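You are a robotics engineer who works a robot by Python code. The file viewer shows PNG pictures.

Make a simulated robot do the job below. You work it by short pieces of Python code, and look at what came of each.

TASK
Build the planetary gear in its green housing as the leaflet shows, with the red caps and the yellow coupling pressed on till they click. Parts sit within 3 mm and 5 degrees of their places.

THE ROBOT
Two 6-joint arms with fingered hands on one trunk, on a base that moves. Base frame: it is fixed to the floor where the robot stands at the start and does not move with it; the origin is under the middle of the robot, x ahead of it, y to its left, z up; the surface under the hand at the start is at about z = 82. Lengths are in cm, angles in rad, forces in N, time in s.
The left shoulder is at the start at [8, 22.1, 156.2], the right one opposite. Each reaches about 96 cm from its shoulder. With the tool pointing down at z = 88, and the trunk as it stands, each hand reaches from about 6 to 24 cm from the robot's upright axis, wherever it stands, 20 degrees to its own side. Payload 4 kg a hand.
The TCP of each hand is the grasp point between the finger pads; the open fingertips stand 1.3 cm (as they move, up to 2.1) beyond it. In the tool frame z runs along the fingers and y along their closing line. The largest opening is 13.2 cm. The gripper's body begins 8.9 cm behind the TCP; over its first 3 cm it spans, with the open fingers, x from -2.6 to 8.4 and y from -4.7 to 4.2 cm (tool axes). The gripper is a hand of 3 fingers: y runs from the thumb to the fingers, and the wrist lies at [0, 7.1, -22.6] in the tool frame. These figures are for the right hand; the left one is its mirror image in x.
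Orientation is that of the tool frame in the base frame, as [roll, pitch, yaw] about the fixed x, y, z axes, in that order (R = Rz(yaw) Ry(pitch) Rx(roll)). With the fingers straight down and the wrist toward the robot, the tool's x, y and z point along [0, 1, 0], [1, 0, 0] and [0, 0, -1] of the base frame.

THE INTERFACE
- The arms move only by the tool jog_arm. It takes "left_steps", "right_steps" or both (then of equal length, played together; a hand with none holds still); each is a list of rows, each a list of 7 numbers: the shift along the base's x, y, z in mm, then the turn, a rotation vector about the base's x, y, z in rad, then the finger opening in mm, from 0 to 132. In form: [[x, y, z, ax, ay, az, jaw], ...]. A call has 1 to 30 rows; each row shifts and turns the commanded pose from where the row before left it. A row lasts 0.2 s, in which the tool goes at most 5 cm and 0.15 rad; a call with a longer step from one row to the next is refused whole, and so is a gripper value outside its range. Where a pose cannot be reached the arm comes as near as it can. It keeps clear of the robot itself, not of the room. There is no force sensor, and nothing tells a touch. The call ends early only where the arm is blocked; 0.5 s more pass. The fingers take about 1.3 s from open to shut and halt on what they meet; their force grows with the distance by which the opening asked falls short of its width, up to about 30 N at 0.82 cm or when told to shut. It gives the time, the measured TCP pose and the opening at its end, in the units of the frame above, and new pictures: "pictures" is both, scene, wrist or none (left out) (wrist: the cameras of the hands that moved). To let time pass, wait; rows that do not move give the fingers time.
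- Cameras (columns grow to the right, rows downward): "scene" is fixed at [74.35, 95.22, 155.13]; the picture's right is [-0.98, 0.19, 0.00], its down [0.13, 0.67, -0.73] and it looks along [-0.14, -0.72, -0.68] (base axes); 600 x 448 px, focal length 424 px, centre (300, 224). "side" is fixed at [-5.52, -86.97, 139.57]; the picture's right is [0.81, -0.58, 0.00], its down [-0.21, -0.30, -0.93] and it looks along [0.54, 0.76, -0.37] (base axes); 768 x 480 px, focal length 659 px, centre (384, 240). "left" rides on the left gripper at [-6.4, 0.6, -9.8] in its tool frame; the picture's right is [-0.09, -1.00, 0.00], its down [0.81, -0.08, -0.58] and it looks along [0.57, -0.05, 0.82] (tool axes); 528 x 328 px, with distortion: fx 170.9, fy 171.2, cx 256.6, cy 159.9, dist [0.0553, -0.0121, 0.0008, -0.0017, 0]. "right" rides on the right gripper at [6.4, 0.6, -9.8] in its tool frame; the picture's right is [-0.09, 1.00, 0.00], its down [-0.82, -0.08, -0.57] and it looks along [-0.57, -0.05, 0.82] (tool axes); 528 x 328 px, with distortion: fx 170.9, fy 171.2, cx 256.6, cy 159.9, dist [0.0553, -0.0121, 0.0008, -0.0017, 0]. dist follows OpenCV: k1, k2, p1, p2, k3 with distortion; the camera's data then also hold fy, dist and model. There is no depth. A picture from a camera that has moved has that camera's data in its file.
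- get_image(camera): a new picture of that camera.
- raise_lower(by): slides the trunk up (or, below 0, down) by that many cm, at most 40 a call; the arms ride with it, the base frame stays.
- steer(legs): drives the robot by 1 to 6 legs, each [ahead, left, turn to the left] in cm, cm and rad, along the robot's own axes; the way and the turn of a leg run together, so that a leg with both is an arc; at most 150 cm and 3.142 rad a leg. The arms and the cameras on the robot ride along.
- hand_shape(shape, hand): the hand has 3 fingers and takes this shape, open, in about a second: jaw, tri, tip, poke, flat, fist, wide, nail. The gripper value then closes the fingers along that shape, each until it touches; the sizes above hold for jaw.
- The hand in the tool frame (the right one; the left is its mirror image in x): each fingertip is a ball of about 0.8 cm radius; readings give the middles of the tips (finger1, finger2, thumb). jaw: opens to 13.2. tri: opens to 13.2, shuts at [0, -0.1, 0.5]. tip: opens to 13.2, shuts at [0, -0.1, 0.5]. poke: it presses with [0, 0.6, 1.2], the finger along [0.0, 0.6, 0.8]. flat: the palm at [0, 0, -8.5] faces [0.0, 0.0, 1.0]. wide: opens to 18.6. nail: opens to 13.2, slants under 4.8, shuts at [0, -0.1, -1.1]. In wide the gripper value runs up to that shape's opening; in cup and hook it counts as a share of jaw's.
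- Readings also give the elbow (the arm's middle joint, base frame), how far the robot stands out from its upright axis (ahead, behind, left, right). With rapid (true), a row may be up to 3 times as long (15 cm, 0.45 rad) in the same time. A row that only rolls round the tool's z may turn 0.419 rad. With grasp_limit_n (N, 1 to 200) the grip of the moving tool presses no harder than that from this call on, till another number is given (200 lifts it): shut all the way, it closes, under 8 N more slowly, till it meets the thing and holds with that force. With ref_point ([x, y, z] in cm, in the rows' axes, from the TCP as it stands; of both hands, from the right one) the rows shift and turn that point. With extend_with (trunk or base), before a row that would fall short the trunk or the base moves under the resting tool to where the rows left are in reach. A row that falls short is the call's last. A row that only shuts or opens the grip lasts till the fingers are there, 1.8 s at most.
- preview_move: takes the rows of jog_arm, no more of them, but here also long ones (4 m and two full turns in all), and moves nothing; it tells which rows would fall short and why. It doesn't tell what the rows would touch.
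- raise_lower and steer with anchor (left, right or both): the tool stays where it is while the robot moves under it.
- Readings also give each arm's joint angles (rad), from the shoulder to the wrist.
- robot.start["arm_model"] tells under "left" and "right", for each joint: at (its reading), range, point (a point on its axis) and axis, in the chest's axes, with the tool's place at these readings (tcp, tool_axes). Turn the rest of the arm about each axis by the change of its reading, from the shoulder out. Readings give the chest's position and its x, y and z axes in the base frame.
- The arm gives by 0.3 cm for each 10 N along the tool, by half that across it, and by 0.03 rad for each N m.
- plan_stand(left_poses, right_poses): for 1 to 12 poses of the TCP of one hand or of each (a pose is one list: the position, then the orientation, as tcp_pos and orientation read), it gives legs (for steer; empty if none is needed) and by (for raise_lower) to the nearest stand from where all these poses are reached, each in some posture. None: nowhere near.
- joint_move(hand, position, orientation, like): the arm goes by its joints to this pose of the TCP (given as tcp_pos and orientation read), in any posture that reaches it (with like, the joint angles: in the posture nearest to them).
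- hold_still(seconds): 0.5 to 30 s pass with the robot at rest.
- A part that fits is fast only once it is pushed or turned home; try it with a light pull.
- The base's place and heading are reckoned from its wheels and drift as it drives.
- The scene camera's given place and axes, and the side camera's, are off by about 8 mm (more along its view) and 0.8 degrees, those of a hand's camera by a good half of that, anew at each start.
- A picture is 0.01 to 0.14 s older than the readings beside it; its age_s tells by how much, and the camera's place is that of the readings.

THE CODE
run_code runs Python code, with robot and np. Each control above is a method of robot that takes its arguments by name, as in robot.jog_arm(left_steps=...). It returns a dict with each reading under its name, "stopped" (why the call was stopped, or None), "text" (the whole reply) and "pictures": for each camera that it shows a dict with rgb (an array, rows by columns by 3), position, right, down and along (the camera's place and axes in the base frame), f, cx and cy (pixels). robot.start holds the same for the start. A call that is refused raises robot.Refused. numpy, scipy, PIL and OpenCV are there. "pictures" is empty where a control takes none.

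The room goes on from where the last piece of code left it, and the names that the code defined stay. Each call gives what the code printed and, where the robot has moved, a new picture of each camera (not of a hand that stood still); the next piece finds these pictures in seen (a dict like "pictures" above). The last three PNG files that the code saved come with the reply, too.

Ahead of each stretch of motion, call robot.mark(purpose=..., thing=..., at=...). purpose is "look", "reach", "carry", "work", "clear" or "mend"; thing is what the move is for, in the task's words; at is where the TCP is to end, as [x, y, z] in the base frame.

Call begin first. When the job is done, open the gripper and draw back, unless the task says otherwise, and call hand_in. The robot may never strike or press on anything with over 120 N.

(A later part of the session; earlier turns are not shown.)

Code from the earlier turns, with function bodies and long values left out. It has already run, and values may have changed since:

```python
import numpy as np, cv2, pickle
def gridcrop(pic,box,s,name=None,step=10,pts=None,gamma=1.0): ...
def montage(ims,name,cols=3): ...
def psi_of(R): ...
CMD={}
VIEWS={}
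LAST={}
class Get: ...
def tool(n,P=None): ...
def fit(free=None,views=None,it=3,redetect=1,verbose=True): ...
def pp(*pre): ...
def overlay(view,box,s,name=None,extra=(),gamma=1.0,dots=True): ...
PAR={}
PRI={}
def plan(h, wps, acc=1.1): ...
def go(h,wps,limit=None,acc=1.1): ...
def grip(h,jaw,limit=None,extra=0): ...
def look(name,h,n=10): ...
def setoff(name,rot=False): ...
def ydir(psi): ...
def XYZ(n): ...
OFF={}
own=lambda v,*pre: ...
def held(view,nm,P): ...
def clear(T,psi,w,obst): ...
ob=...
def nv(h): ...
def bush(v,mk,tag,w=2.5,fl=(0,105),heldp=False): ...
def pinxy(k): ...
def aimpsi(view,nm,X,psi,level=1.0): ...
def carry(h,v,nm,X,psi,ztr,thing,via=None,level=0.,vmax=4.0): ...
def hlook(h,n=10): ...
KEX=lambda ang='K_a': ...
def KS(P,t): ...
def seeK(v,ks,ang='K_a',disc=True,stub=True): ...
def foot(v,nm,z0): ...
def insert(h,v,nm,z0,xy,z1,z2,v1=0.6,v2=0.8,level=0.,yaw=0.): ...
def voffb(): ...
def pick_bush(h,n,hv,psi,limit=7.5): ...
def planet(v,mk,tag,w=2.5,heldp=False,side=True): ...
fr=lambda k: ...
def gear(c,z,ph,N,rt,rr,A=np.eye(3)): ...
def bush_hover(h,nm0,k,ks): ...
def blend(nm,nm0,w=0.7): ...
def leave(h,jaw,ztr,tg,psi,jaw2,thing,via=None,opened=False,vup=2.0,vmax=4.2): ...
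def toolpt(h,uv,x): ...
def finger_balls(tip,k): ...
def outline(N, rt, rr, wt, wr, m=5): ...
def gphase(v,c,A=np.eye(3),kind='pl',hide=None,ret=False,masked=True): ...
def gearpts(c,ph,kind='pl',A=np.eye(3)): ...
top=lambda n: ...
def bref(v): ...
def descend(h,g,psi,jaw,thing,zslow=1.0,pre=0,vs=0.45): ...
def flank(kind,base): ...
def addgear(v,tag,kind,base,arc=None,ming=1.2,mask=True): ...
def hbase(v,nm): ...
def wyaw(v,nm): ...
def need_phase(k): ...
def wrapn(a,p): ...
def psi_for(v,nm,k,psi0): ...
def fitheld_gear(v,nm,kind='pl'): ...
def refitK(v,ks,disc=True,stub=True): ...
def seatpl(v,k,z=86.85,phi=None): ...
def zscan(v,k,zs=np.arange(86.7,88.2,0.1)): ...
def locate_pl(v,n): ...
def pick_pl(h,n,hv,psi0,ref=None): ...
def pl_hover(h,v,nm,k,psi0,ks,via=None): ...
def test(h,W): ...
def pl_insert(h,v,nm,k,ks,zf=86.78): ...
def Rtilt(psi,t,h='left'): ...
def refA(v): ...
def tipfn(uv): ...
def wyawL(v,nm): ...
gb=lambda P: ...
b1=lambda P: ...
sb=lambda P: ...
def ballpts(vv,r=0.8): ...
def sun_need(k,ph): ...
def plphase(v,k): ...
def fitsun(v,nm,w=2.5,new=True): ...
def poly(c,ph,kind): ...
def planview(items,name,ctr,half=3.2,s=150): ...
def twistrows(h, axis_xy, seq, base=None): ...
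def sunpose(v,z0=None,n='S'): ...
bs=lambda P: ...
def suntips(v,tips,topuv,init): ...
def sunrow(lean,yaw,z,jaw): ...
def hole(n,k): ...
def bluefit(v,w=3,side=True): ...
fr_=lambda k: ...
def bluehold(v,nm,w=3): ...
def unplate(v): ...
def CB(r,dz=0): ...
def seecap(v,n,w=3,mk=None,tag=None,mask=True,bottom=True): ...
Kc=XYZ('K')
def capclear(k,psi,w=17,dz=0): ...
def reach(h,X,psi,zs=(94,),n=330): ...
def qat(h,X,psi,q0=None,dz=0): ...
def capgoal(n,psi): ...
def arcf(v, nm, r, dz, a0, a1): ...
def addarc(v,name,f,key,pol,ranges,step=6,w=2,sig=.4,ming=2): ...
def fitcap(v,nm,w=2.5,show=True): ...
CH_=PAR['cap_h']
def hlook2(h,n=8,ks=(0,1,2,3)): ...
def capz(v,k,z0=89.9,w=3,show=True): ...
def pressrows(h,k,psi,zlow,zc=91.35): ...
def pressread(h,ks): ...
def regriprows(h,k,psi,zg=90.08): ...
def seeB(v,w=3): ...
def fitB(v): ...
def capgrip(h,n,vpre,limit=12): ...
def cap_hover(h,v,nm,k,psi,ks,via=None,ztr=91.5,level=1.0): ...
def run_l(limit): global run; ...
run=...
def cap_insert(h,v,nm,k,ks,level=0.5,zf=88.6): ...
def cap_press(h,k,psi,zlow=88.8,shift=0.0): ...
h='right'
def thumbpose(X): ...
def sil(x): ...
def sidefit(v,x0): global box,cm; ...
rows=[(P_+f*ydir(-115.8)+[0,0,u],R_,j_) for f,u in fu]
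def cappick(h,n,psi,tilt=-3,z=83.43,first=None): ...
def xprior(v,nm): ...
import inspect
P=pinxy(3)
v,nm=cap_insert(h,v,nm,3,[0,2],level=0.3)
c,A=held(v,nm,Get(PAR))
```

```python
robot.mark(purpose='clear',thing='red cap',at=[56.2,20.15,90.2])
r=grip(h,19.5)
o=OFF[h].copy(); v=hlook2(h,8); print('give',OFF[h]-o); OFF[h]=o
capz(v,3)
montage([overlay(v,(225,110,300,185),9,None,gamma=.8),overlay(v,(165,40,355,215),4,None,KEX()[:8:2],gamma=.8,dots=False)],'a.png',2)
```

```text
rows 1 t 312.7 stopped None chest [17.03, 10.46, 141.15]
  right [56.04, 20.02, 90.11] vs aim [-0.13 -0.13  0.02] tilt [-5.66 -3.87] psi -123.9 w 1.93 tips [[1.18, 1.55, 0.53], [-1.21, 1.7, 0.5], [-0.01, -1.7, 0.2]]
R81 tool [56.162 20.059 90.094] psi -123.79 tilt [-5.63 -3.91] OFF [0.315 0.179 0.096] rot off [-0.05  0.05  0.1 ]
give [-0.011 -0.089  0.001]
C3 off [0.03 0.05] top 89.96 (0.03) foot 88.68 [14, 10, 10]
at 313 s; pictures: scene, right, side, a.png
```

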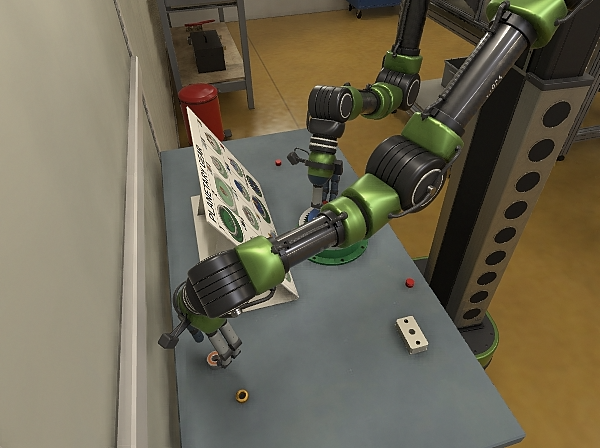

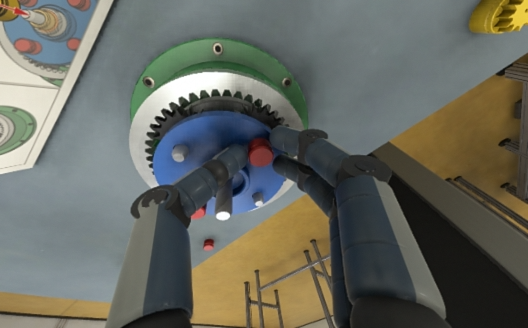

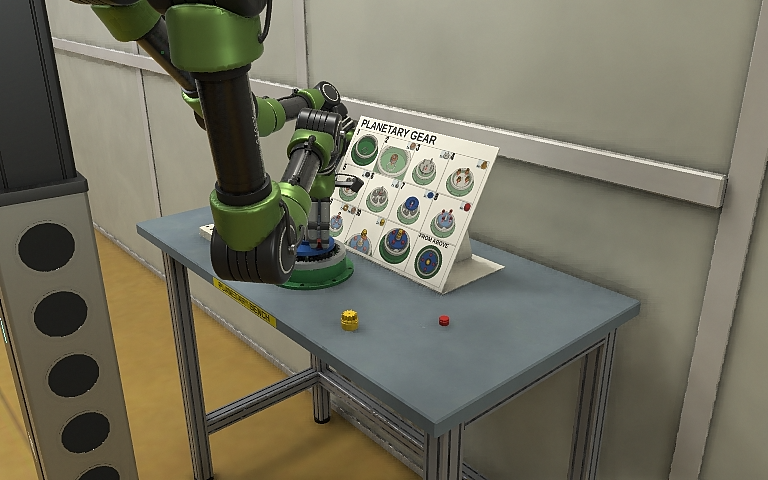

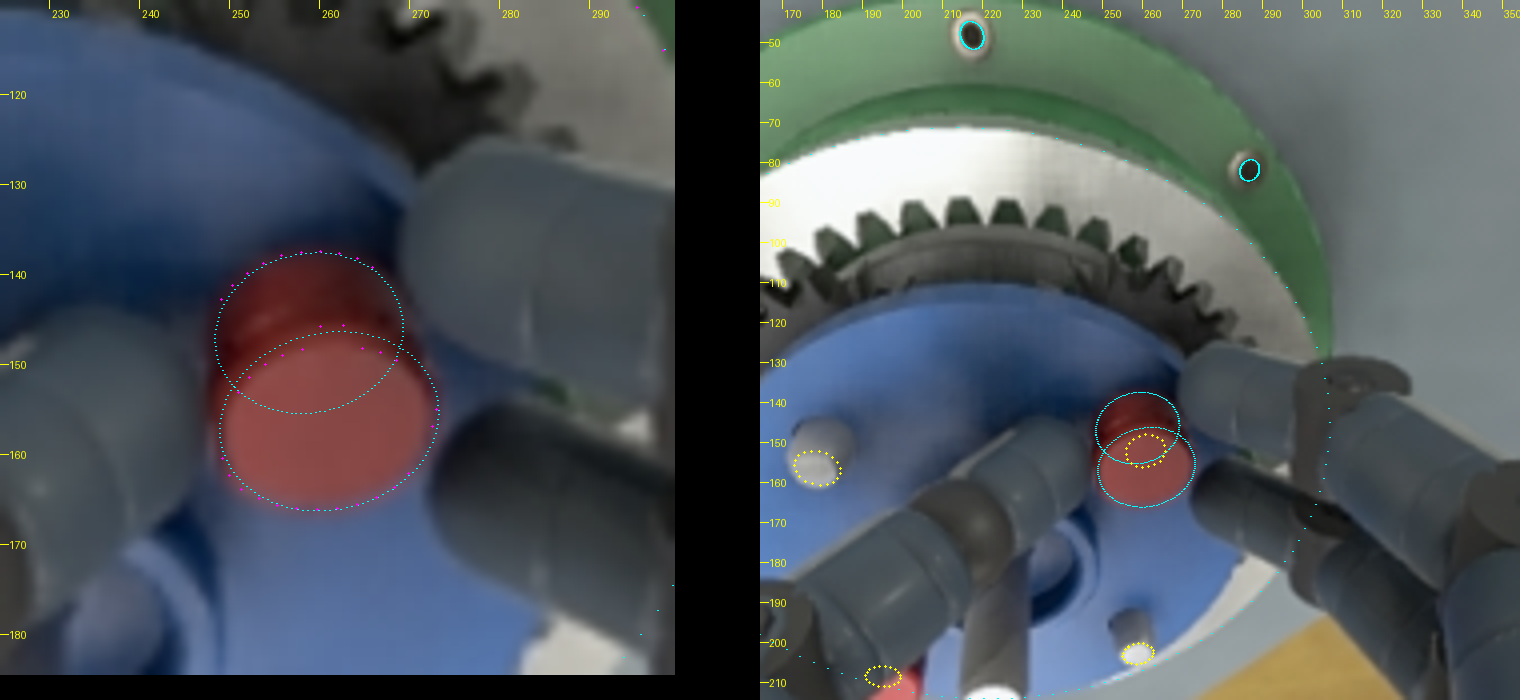

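```python
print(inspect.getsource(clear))
P=pinxy(3); ob={'hub':(Kc,0,2.05,88,89.4),'shaft':(Kc,0,0.6,88,92.5)}
for z in (91.9,90.4,90.0):
    print(z, clear(np.array([P[0],P[1],z])+0.62*ydir(-124),-124,0,ob))
rows,g=pressrows(h,3,-124,88.8,zc=91.5)
for p,R,j in rows: print((p+OFF[h]).round(2),round(psi_of(R),1),round(float(j),1))
```

```text
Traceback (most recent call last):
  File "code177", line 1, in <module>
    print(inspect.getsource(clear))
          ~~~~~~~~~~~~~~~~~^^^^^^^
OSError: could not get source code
at 313 s; pictures: none, as the robot has not moved
```

```python
P=pinxy(3); ob={'hub':(Kc,0,2.05,88,89.4),'shaft':(Kc,0,0.6,88,92.5)}
help(clear)
for z in (91.9,90.4,90.0):
    print(z, clear(np.array([P[0],P[1],z])+0.62*ydir(-124),-124,0,ob))
rows,g=pressrows(h,3,-124,88.8,zc=91.5)
for p,R,j in rows: print((p+OFF[h]).round(2),round(psi_of(R),1),round(float(j),1))
```

```text
Help on function clear:

clear(T, psi, w, obst)

91.9 {'hub': np.float64(1.89), 'shaft': np.float64(1.4)}
90.4 {'hub': np.float64(0.92), 'shaft': np.float64(1.07)}
90.0 {'hub': np.float64(0.69), 'shaft': np.float64(0.99)}
[56.17 20.15 90.84] -123.9 19.5
[56.13 20.1  91.65] -123.9 18.6
[55.98 19.9  91.78] -124.1 15.1
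[55.83 19.71 91.88] -124.2 11.6
[55.68 19.51 91.99] -124.3 8.1
[55.59 19.4  92.05] -124.3 6.0
[55.59 19.4  92.05] -124.3 0.0
[55.59 19.4  91.69] -124.3 0.0
[55.59 19.4  91.32] -124.3 0.0
[55.59 19.4  90.96] -124.3 0.0
[55.59 19.4  90.6 ] -124.3 0.0
[55.59 19.4  90.24] -124.3 0.0
[55.59 19.4  89.87] -124.3 0.0
[55.59 19.4  89.51] -124.3 0.0
[55.59 19.4  89.15] -124.3 0.0
[55.59 19.4  88.8 ] -124.3 0.0
at 313 s; pictures: none, as the robot has not moved
```

```python
robot.mark(purpose='work',thing='red cap',at=list(map(float,g+[0,0,90.0])))
r=run({h:rows[:7]},limit=30)
v=hlook2(h,8)
montage([gridcrop(v,(215,90,305,180),8,None,gamma=.8) if False else overlay(v,(215,90,305,180),8,None,KEX()[:8:2],gamma=.8,dots=False),overlay(v,(165,40,355,215),4,None,KEX()[:8:2],gamma=.8,dots=False)],'a.png',2)
```

```text
rows 7 t 315.3 stopped None chest [17.05, 10.53, 141.15]
  right [55.52, 19.35, 91.95] vs aim [-0.07 -0.05 -0.1 ] tilt [-0.08 -0.12] psi -124.0 w 0.0 tips [[1.13, -0.1, 0.28], [-1.2, -0.06, 0.24], [-0.05, 0.04, 0.03]]
R82 tool [55.569 19.398 92.031] psi -123.97 tilt [-0.05 -0.17] OFF [0.305 0.27  0.075] rot off [-0.22  0.05  0.33]
at 315 s; pictures: scene, right, side, a.png
```

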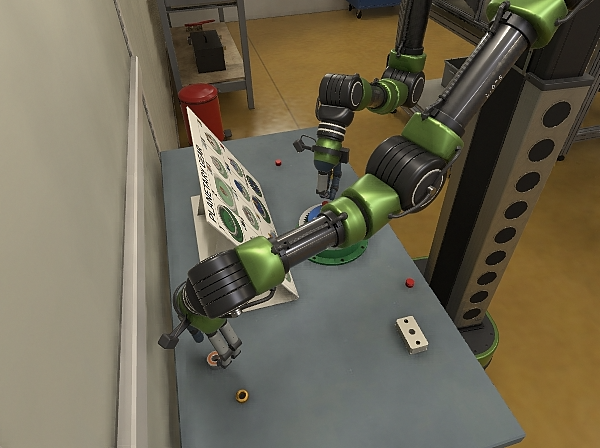

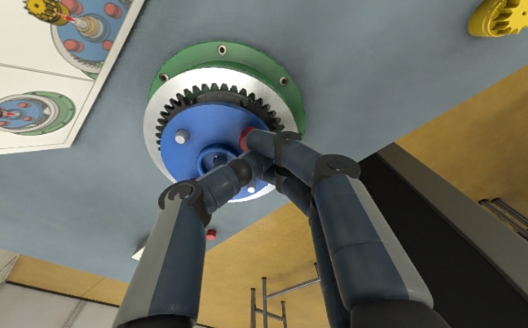

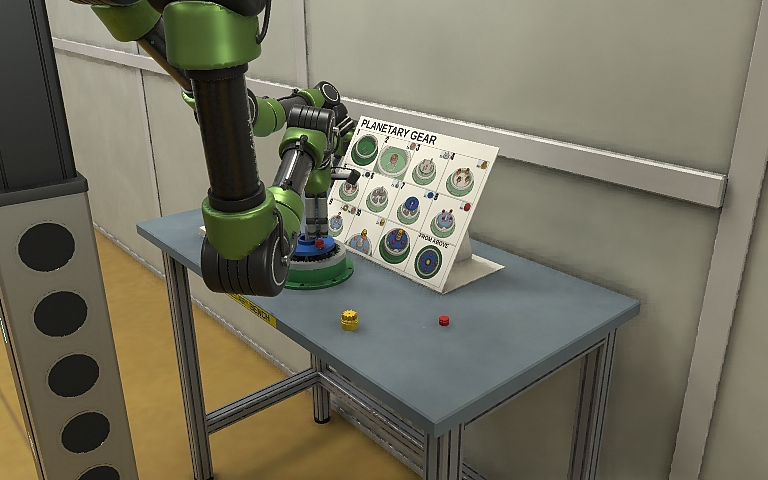

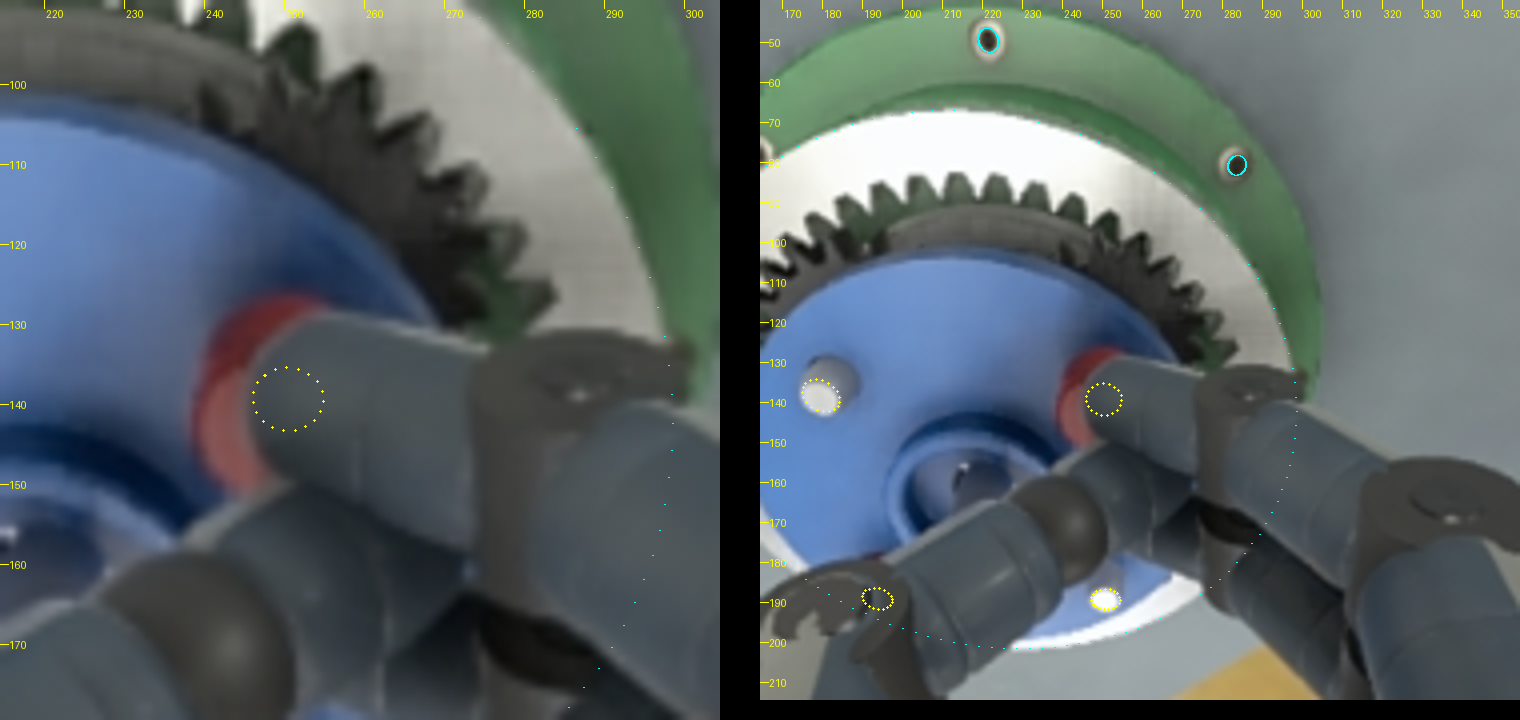

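```python
r=run({h:rows[7:]},limit=30)
o=OFF[h].copy(); v=hlook2(h,4); d=OFF[h]-o; OFF[h]=o; print('give',d,'force about %.0f N'%(d[2]/0.03)); fitB(v)
overlay(v,(160,60,350,225),6,'a.png',KEX()[:8:2],gamma=.8,dots=False)
```

```text
rows 9 t 317.8 stopped None chest [16.63, 10.1, 140.99]
  right [55.82, 19.0, 90.26] vs aim [ 0.25 -0.4   1.48] tilt [0.85 0.23] psi -124.3 w 0.0 tips [[1.26, -0.39, -0.26], [-1.2, -0.06, 0.24], [0.02, 0.19, -0.15]]
R83 tool [55.797 19.022 90.264] psi -124.28 tilt [0.92 0.17] OFF [ 0.533 -0.106  1.559] rot off [ 0.12 -0.92  0.02]
give [ 0.228 -0.376  1.483] force about 49 N
plate [ 0.2  -0.07 88.56] tilt [ 2.4 -2.5]
at 318 s; pictures: scene, right, side, a.png
```

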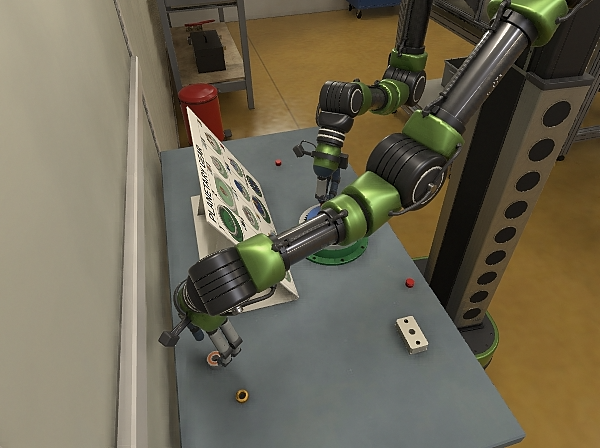

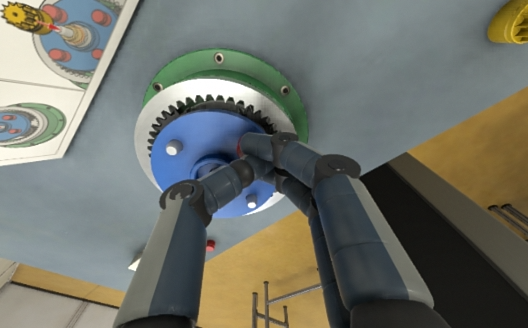

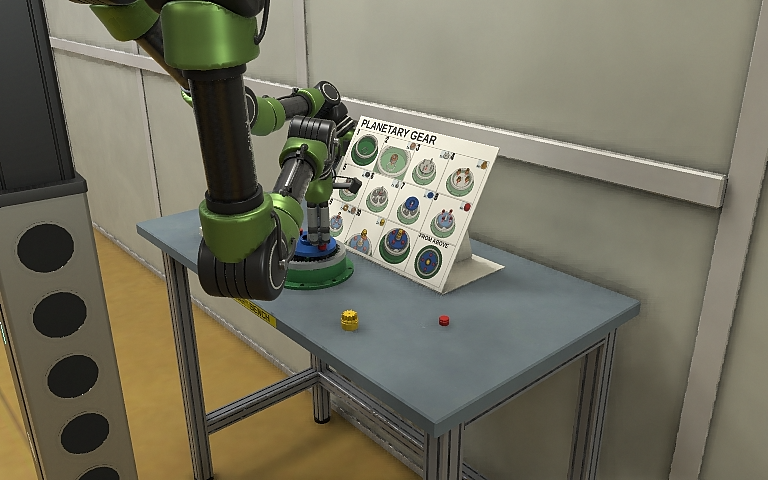

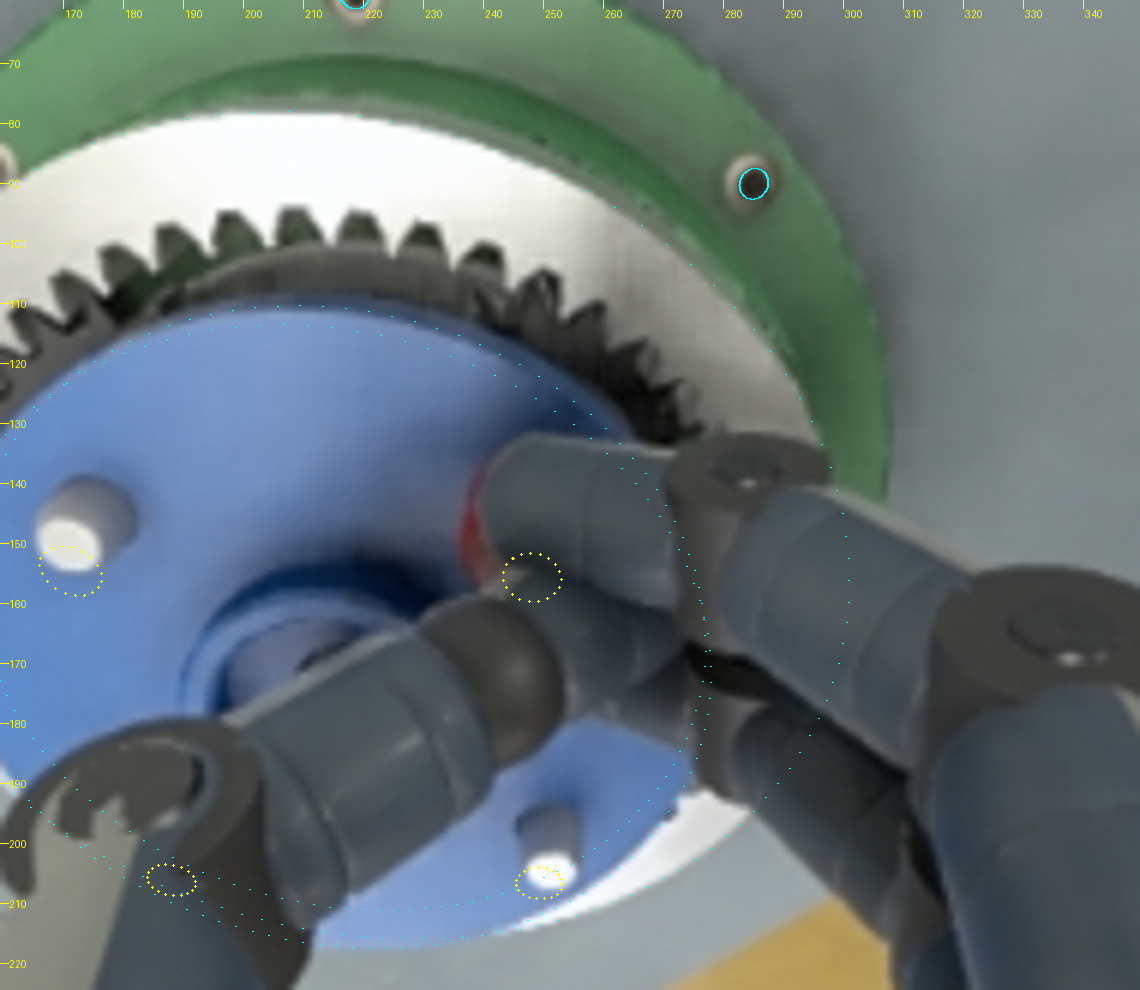

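```python
def regriprows(h,k,psi,zg=90.08,w=22,yc=0.33):
    P=pinxy(k); t0=CMD[h][0]+OFF[h]; g=np.array([P[0],P[1],0])-yc*ydir(psi)
    p1=plan(h,[dict(p=[t0[0],t0[1],90.8],v=0.7),dict(p=[t0[0],t0[1],91.7],v=0.9)])
    save=CMD[h]; CMD[h]=[p1[-1][0],p1[-1][1],w]
    p2=plan(h,[dict(p=g+[0,0,91.6],v=0.9)]); CMD[h]=save
    return p1+[(p1[-1][0],p1[-1][1],w)]+p2,g+[0,0,zg]
rows,g=regriprows(h,3,-124,90.15,19.5,0.22)
robot.mark(purpose='work',thing='red cap',at=list(map(float,g)))
r=run({h:rows},limit=30)
v=hlook2(h,8); refitK(v,[0,2],stub=False,disc=False); fitB(v); capz(v,3)
print(np.array(tool(v)[0])-g)
montage([overlay(v,(215,100,295,180),9,None,gamma=.8),overlay(v,(165,40,355,215),4,None,KEX()[:8:2],gamma=.8,dots=False)],'a.png',2)
```

```text
rows 8 t 320.4 stopped None chest [16.9, 10.36, 141.06]
  right [56.15, 19.9, 91.7] vs aim [ 0.09 -0.19  0.1 ] tilt [-0.15 -0.22] psi -124.0 w 1.91 tips [[1.22, 1.74, 0.5], [-1.21, 1.88, 0.51], [-0.04, -1.88, 0.35]]
R84 tool [56.085 20.077 91.71 ] psi -123.96 tilt [-0.05 -0.21] OFF [0.33  0.253 0.186] rot off [-0.26  0.05  0.34]
K [0.001 0.072 2.096] 7.42 [(0, 16), (2, 16)]
R84 tool [56.086 20.073 91.708] psi -123.97 tilt [-0.07 -0.2 ] OFF [0.332 0.25  0.183] rot off [-0.25  0.07  0.33]
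plate [-0.03  0.05 88.52] tilt [-1.  -0.2]
C3 off [ 0.01 -0.01] top 89.88 (0.04) foot 88.59 [17, 10, 11]
[ 0.027 -0.02   1.558]
at 320 s; pictures: scene, right, side, a.png
```

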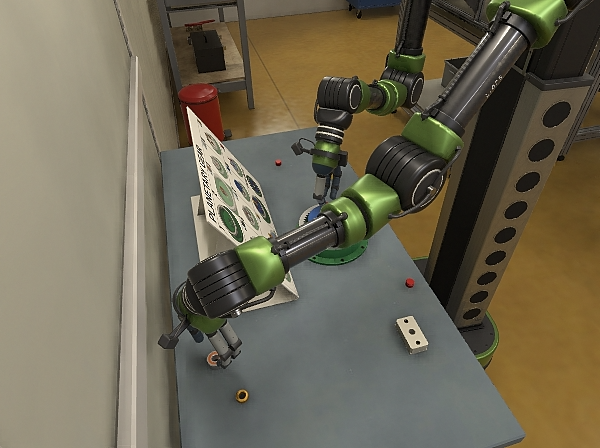

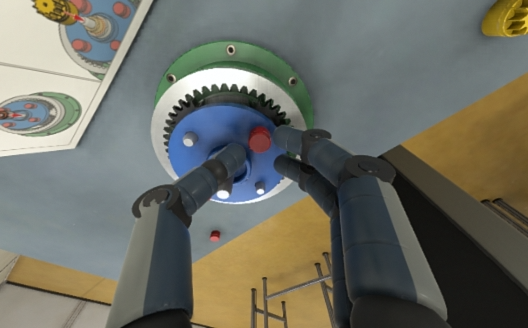

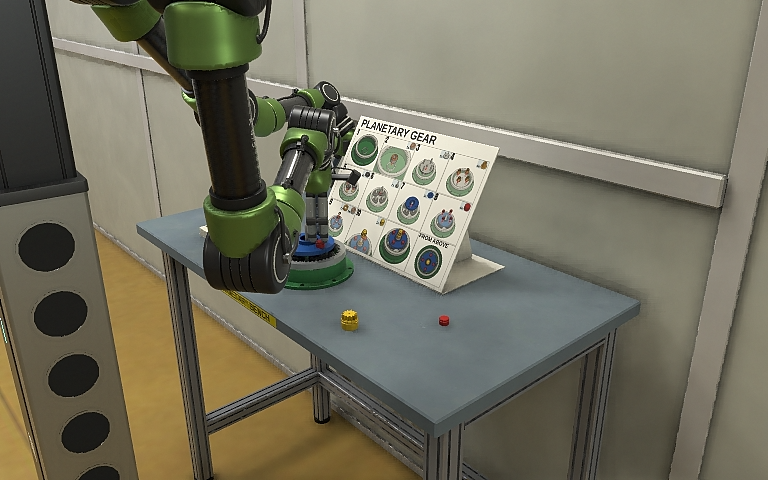

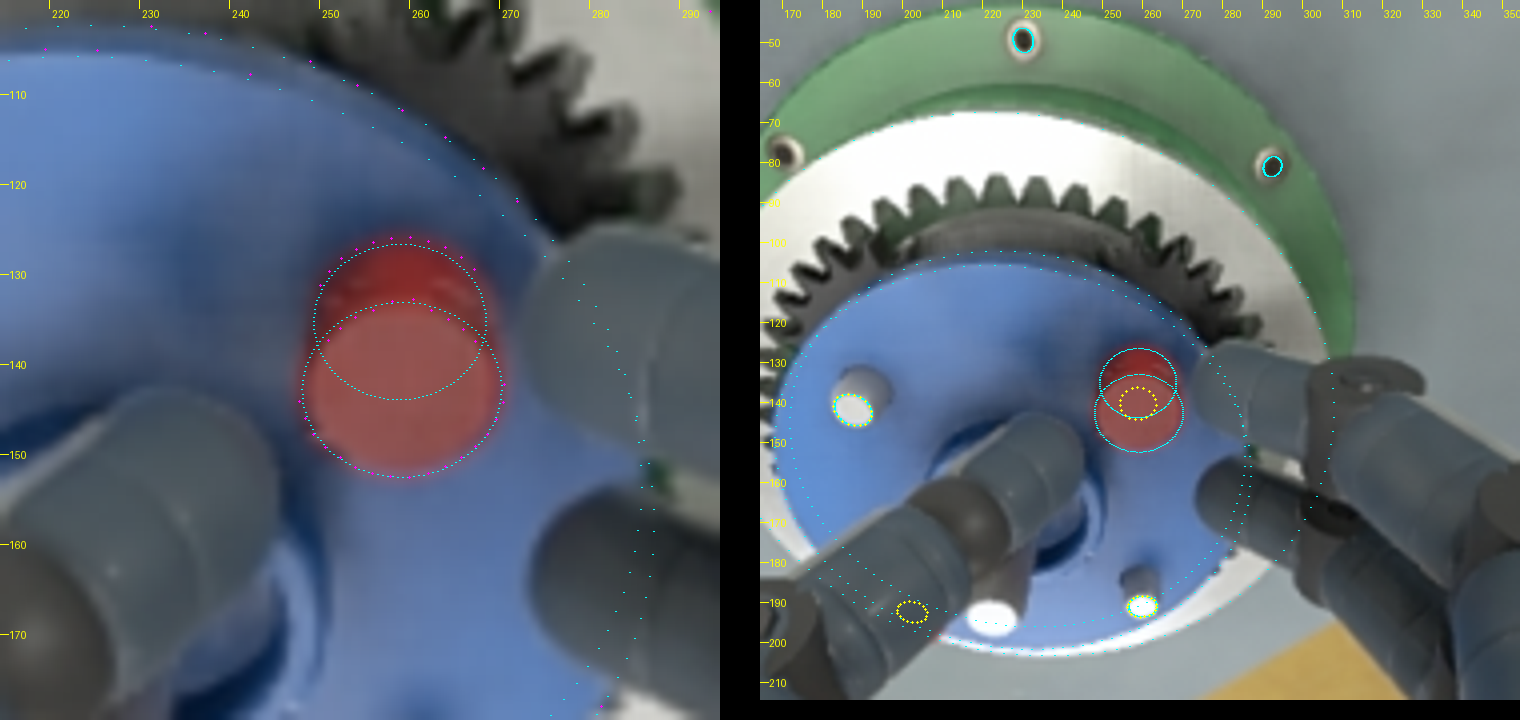

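```python
P=pinxy(3); g=np.array([P[0],P[1],90.12])-0.24*ydir(-124)
robot.mark(purpose='work',thing='red cap',at=list(map(float,g+[0,0,0.4])))
OFF[h][2]=0.12
r=go(h,[dict(p=g,v=0.7)])
r=grip(h,0,5)
o=OFF[h].copy(); v=hlook2(h,8); print('give',OFF[h]-o); o=OFF[h].copy(); fitB(v); capz(v,3); va=v
r=go(h,[dict(d=[0,0,0.45],v=0.25)])
v=hlook2(h,8); print('give',OFF[h]-o); OFF[h]=o; fitB(v); capz(v,3)
montage([overlay(q,(165,70,315,220),5,None,KEX()[:8:2],gamma=.8,dots=False) for q in (va,v)],'a.png',2)
```

```text
rows 3 t 321.6 stopped None chest [16.88, 10.32, 141.06]
  right [56.22, 20.26, 90.13] vs aim [0.01 0.06 0.01] tilt [-0.15 -0.22] psi -124.0 w 1.91 tips [[1.22, 1.74, 0.5], [-1.21, 1.88, 0.51], [-0.02, -1.79, 0.41]]
rows 1 t 322.7 stopped None chest [16.89, 10.35, 141.05]
  right [56.22, 20.29, 90.11] vs aim [ 0.01  0.09 -0.01] tilt [-0.15 -0.22] psi -124.0 w 0.94 tips [[1.2, 1.24, 0.49], [-1.15, 1.24, 0.49], [0.07, -1.31, 0.44]]
R85 tool [56.226 20.254 90.121] psi -123.98 tilt [-0.09 -0.21] OFF [0.345 0.307 0.121] rot off [-0.26  0.09  0.32]
give [0.013 0.058 0.001]
plate [-0.05  0.12 88.47] tilt [-0.2 -0.9]
C3 off [0.01 0.01] top 89.91 (0.04) foot 88.63 [6, 6, 6]
rows 2 t 323.6 stopped None chest [16.94, 10.4, 141.05]
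  right [56.2, 20.14, 90.43] vs aim [-0.03 -0.11 -0.14] tilt [-0.15 -0.22] psi -124.0 w 0.76 tips [[1.24, 1.2, 0.53], [-1.2, 1.2, 0.55], [0.02, -1.4, 0.39]]
R86 tool [56.178 20.21  90.427] psi -123.96 tilt [-0.1  -0.16] OFF [ 0.297  0.263 -0.023] rot off [-0.21  0.1   0.34]
give [-0.048 -0.044 -0.144]
plate [-0.09  0.12 88.48] tilt [-0.7 -0.7]
C3 off [-0.01 -0.  ] top 89.96 (0.04) foot 88.68 [7, 5, 6]
at 324 s; pictures: scene, right, side, a.png
```

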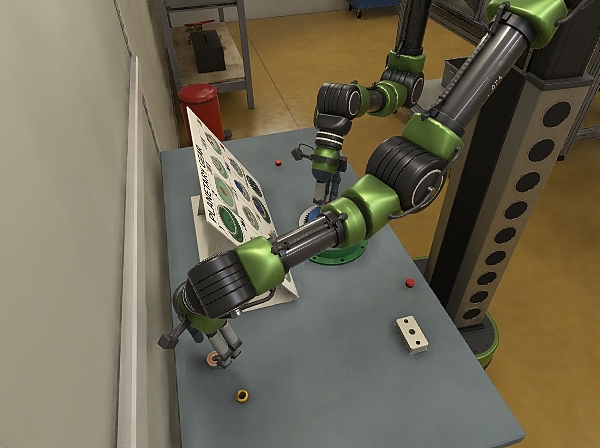

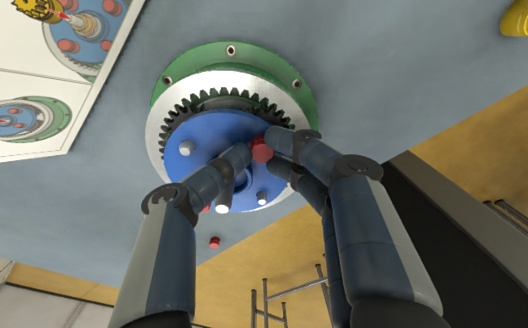

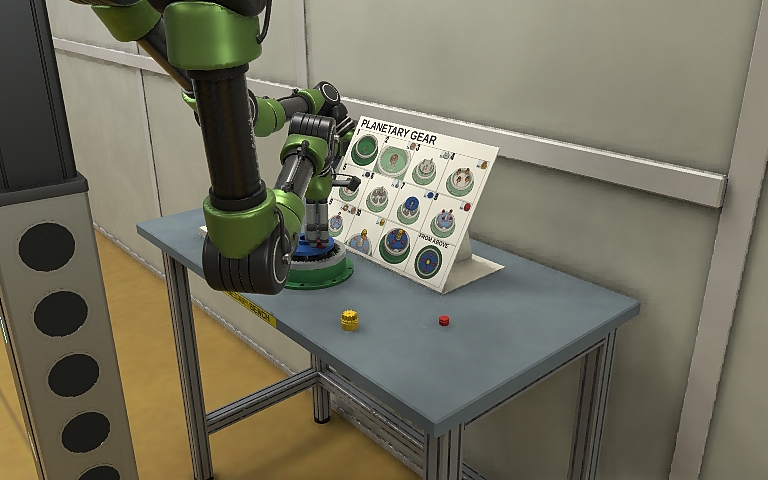

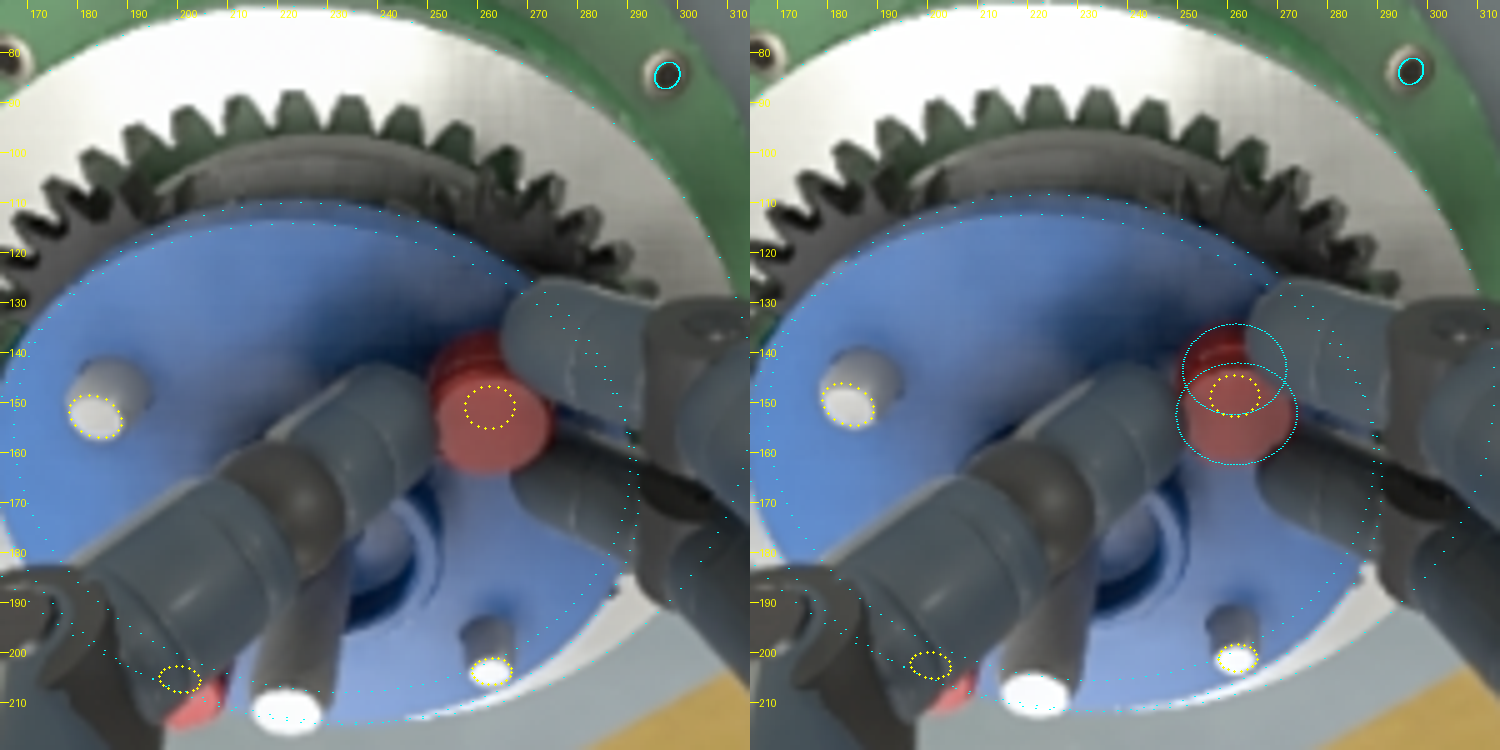

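```python
print([k for k in PAR if k.startswith('cap')], XYZ('capA'), XYZ('capC'))
```

```text
['capA.x', 'capA.y', 'capA.z', 'capB.x', 'capB.y', 'capB.z', 'capC.x', 'capC.y', 'capC.z', 'capD.x', 'capD.y', 'capD.z', 'cap_r', 'cap_h', 'cap_rb'] [63.17  -9.966 83.055] [42.252 41.821 82.975]
at 324 s; pictures: none, as the robot has not moved
```

```python
robot.mark(purpose='clear',thing='red cap',at=[56.2,20.2,92.5])
r=grip(h,19.5,12)
OFF[h]=np.array([0.33,0.24,0.08])
n='capA'; psi=-108
tg=np.array([PAR[n+'.x'],PAR[n+'.y'],86.6])-0.33*ydir(psi)
t0=CMD[h][0]+OFF[h]
W=[dict(p=[t0[0],t0[1],92.6],v=1.5,r=0.8,r2=3),dict(p=[tg[0]-1.5,tg[1]+7,91.5],psi=psi-2,jaw=32,v=4.4,r=5),dict(p=tg,R=Rtilt(psi,-3,h),jaw=36,v=2.5)]
print(test(h,W))
robot.mark(purpose='reach',thing='red cap',at=list(map(float,tg)))
r=go(h,W)
v=nv(h); look(v,h,10); seecap(v,n,8); fit(own(n),[v],redetect=1,verbose=0); seecap(v,n,3); fit(own(v,n),[v],redetect=3,verbose=0); pp(n+'.'); setoff(v)
overlay(v,(215,85,305,175),9,'a.png',gamma=.8)
```

```text
rows 1 t 324.9 stopped None chest [16.88, 10.34, 141.06]
  right [56.36, 20.1, 90.59] vs aim [ 0.13 -0.15  0.02] tilt [-0.08 -0.12] psi -124.0 w 2.07 tips [[1.13, 1.84, 0.49], [-1.17, 1.79, 0.47], [0.01, -1.88, 0.37]]
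every row is in reach
rows 16 t 328.6 stopped None chest [17.14, 10.36, 141.15]
  right [63.23, -9.84, 86.48] vs aim [-0.04 -0.19 -0.12] tilt [-0.76 -2.8 ] psi -108.5 w 3.31 tips [[1.21, 2.48, 0.65], [-1.22, 2.62, 0.59], [0.04, -2.65, 0.51]]
capA.x=63.283(0.081)  capA.y=-10.083(0.076)  capA.z=83.055(0.126)
R87 tool [63.221 -9.76  86.533] psi -108.42 tilt [-0.79 -2.81] OFF [0.279 0.133 0.013] rot off [-0.01 -0.15 -0.12]
at 329 s; pictures: scene, right, side, a.png
```

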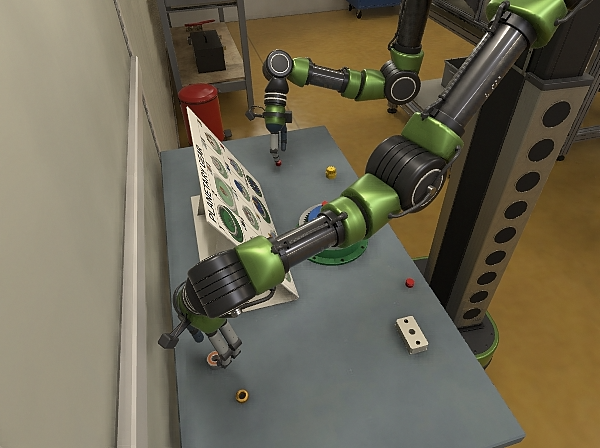

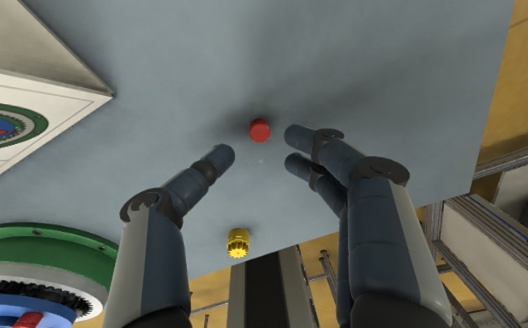

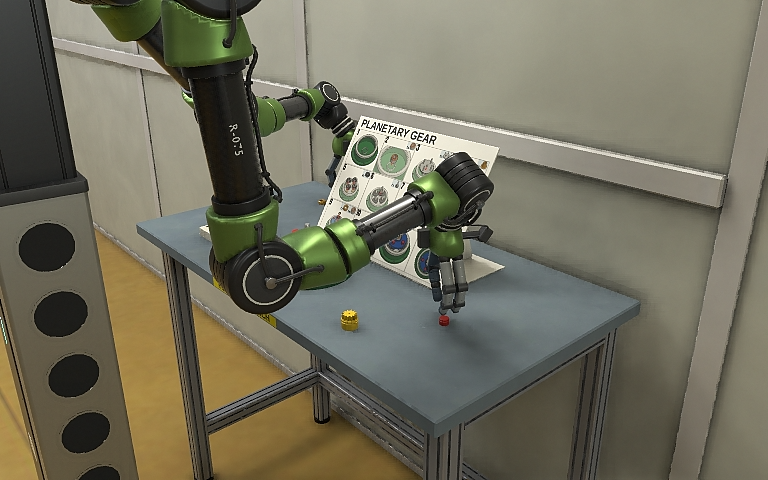

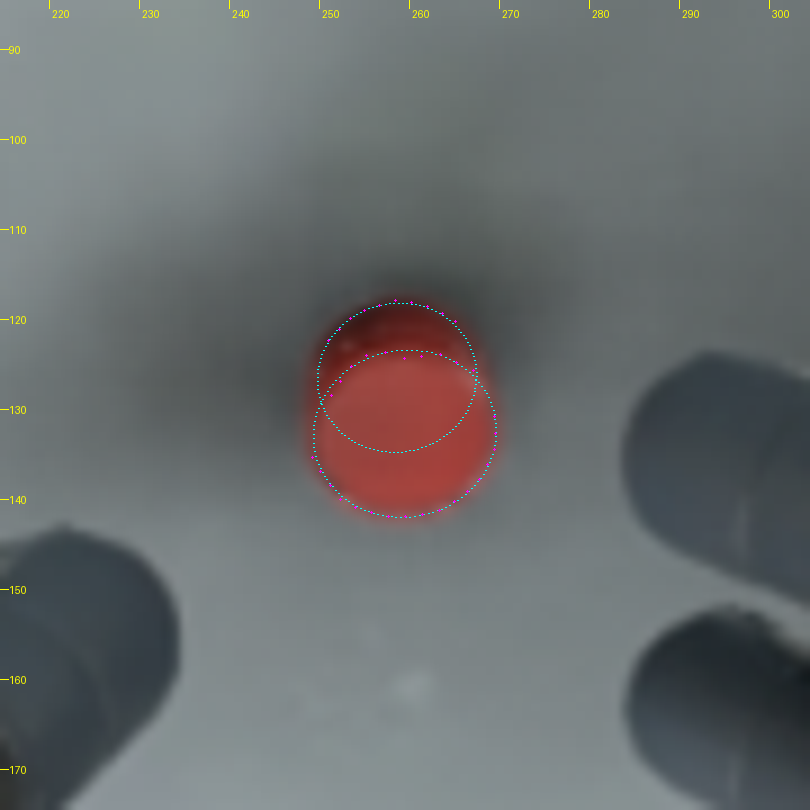

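```python
vpre=cappick(h,n,psi,tilt=-3)
print(LAST['r']['right_tcp_pos'], VIEWS[vpre]['tips'])
overlay(vpre,(215,105,305,195),9,'a.png',gamma=.8)
```

```text
rows 5 t 329.9 stopped None chest [17.14, 10.37, 141.15]
  right [63.38, -9.67, 83.61] vs aim [-0.    0.1   0.18] tilt [-0.82 -2.84] psi -108.4 w 2.86 tips [[1.1, 2.27, 0.55], [-1.12, 2.14, 0.46], [-0.07, -2.3, 0.31]]
R88 tool [63.433 -9.768 83.54 ] psi -108.33 tilt [-0.85 -2.8 ] OFF [0.328 0.133 0.123] rot off [-0.   -0.09 -0.02]
miss [0.048 0.001 0.11 ]
[63.38, -9.67, 83.61] [[ 1.1   2.27  0.55]
 [-1.12  2.14  0.46]
 [-0.07 -2.3   0.31]]
at 330 s; pictures: scene, right, side, a.png
```

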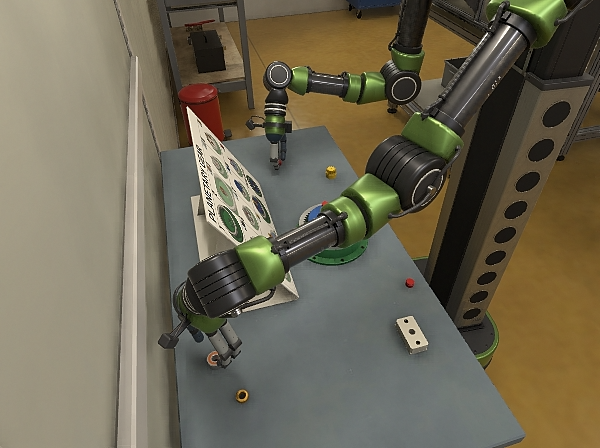

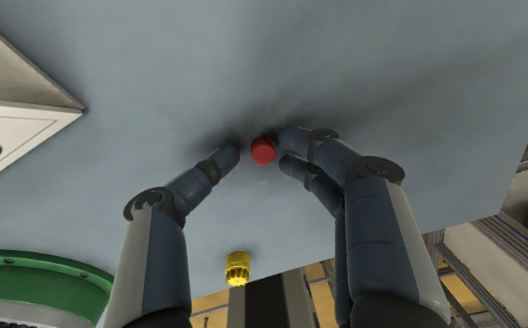

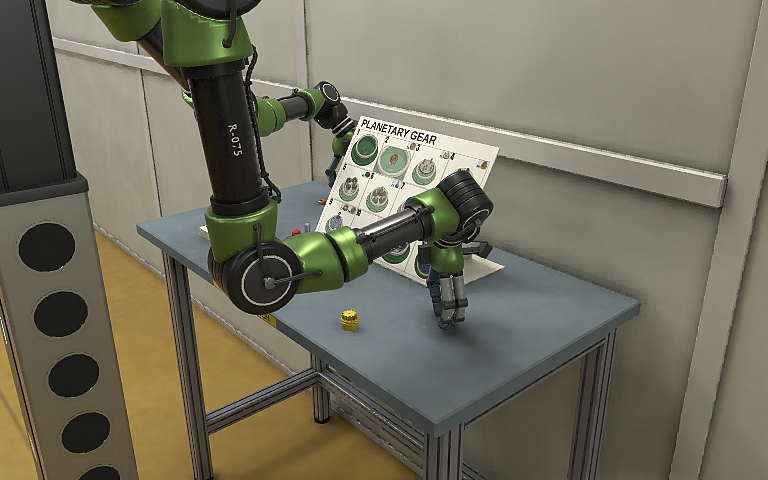

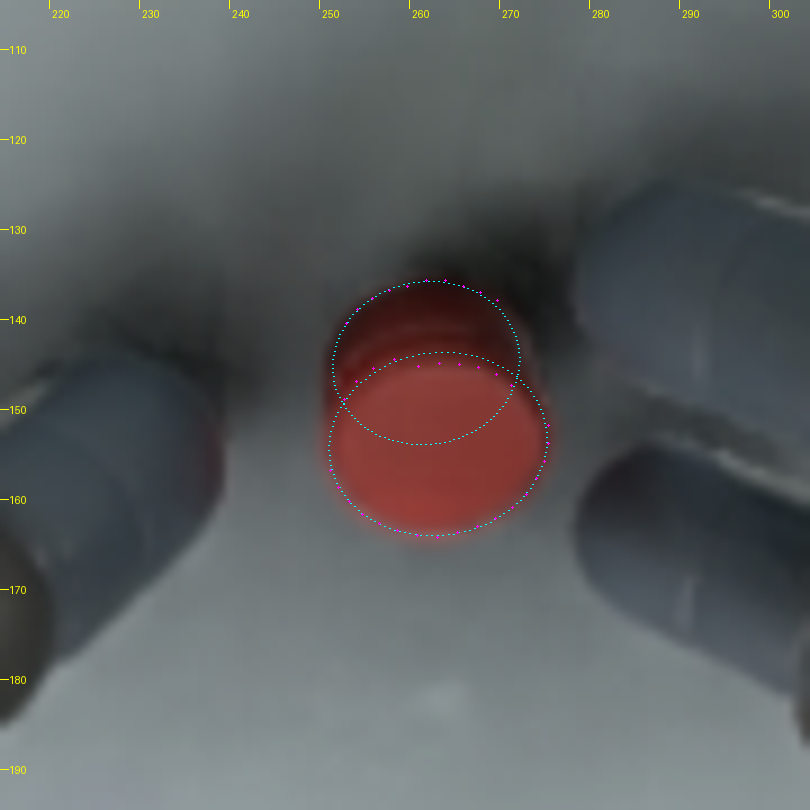

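```python
v,nm=capgrip(h,n,vpre,limit=12)
print(VIEWS[v]['tips'])
```

```text
rows 2 t 331.4 stopped None chest [17.15, 10.36, 141.14]
  right [63.32, -9.63, 83.5] vs aim [-0.11  0.14 -0.04] tilt [-0.93 -2.8 ] psi -108.4 w 1.02 tips [[1.23, 1.11, 0.45], [-1.17, 1.17, 0.39], [0.05, -1.31, 0.32]]
hR89.x=-0.089(0.017)  hR89.y=0.249(0.014)  hR89.z=0.367(0.019)  hR89.a=0.146(0.026)  hR89.b=0.022(0.015)
n [14, 8, 12] foot [63.329 -9.89  81.909] tilt [-2.9 -4.7]
[[ 1.23  1.11  0.45]
 [-1.17  1.17  0.39]
 [ 0.05 -1.31  0.32]]
at 331 s; pictures: scene, right, side, b.png
```

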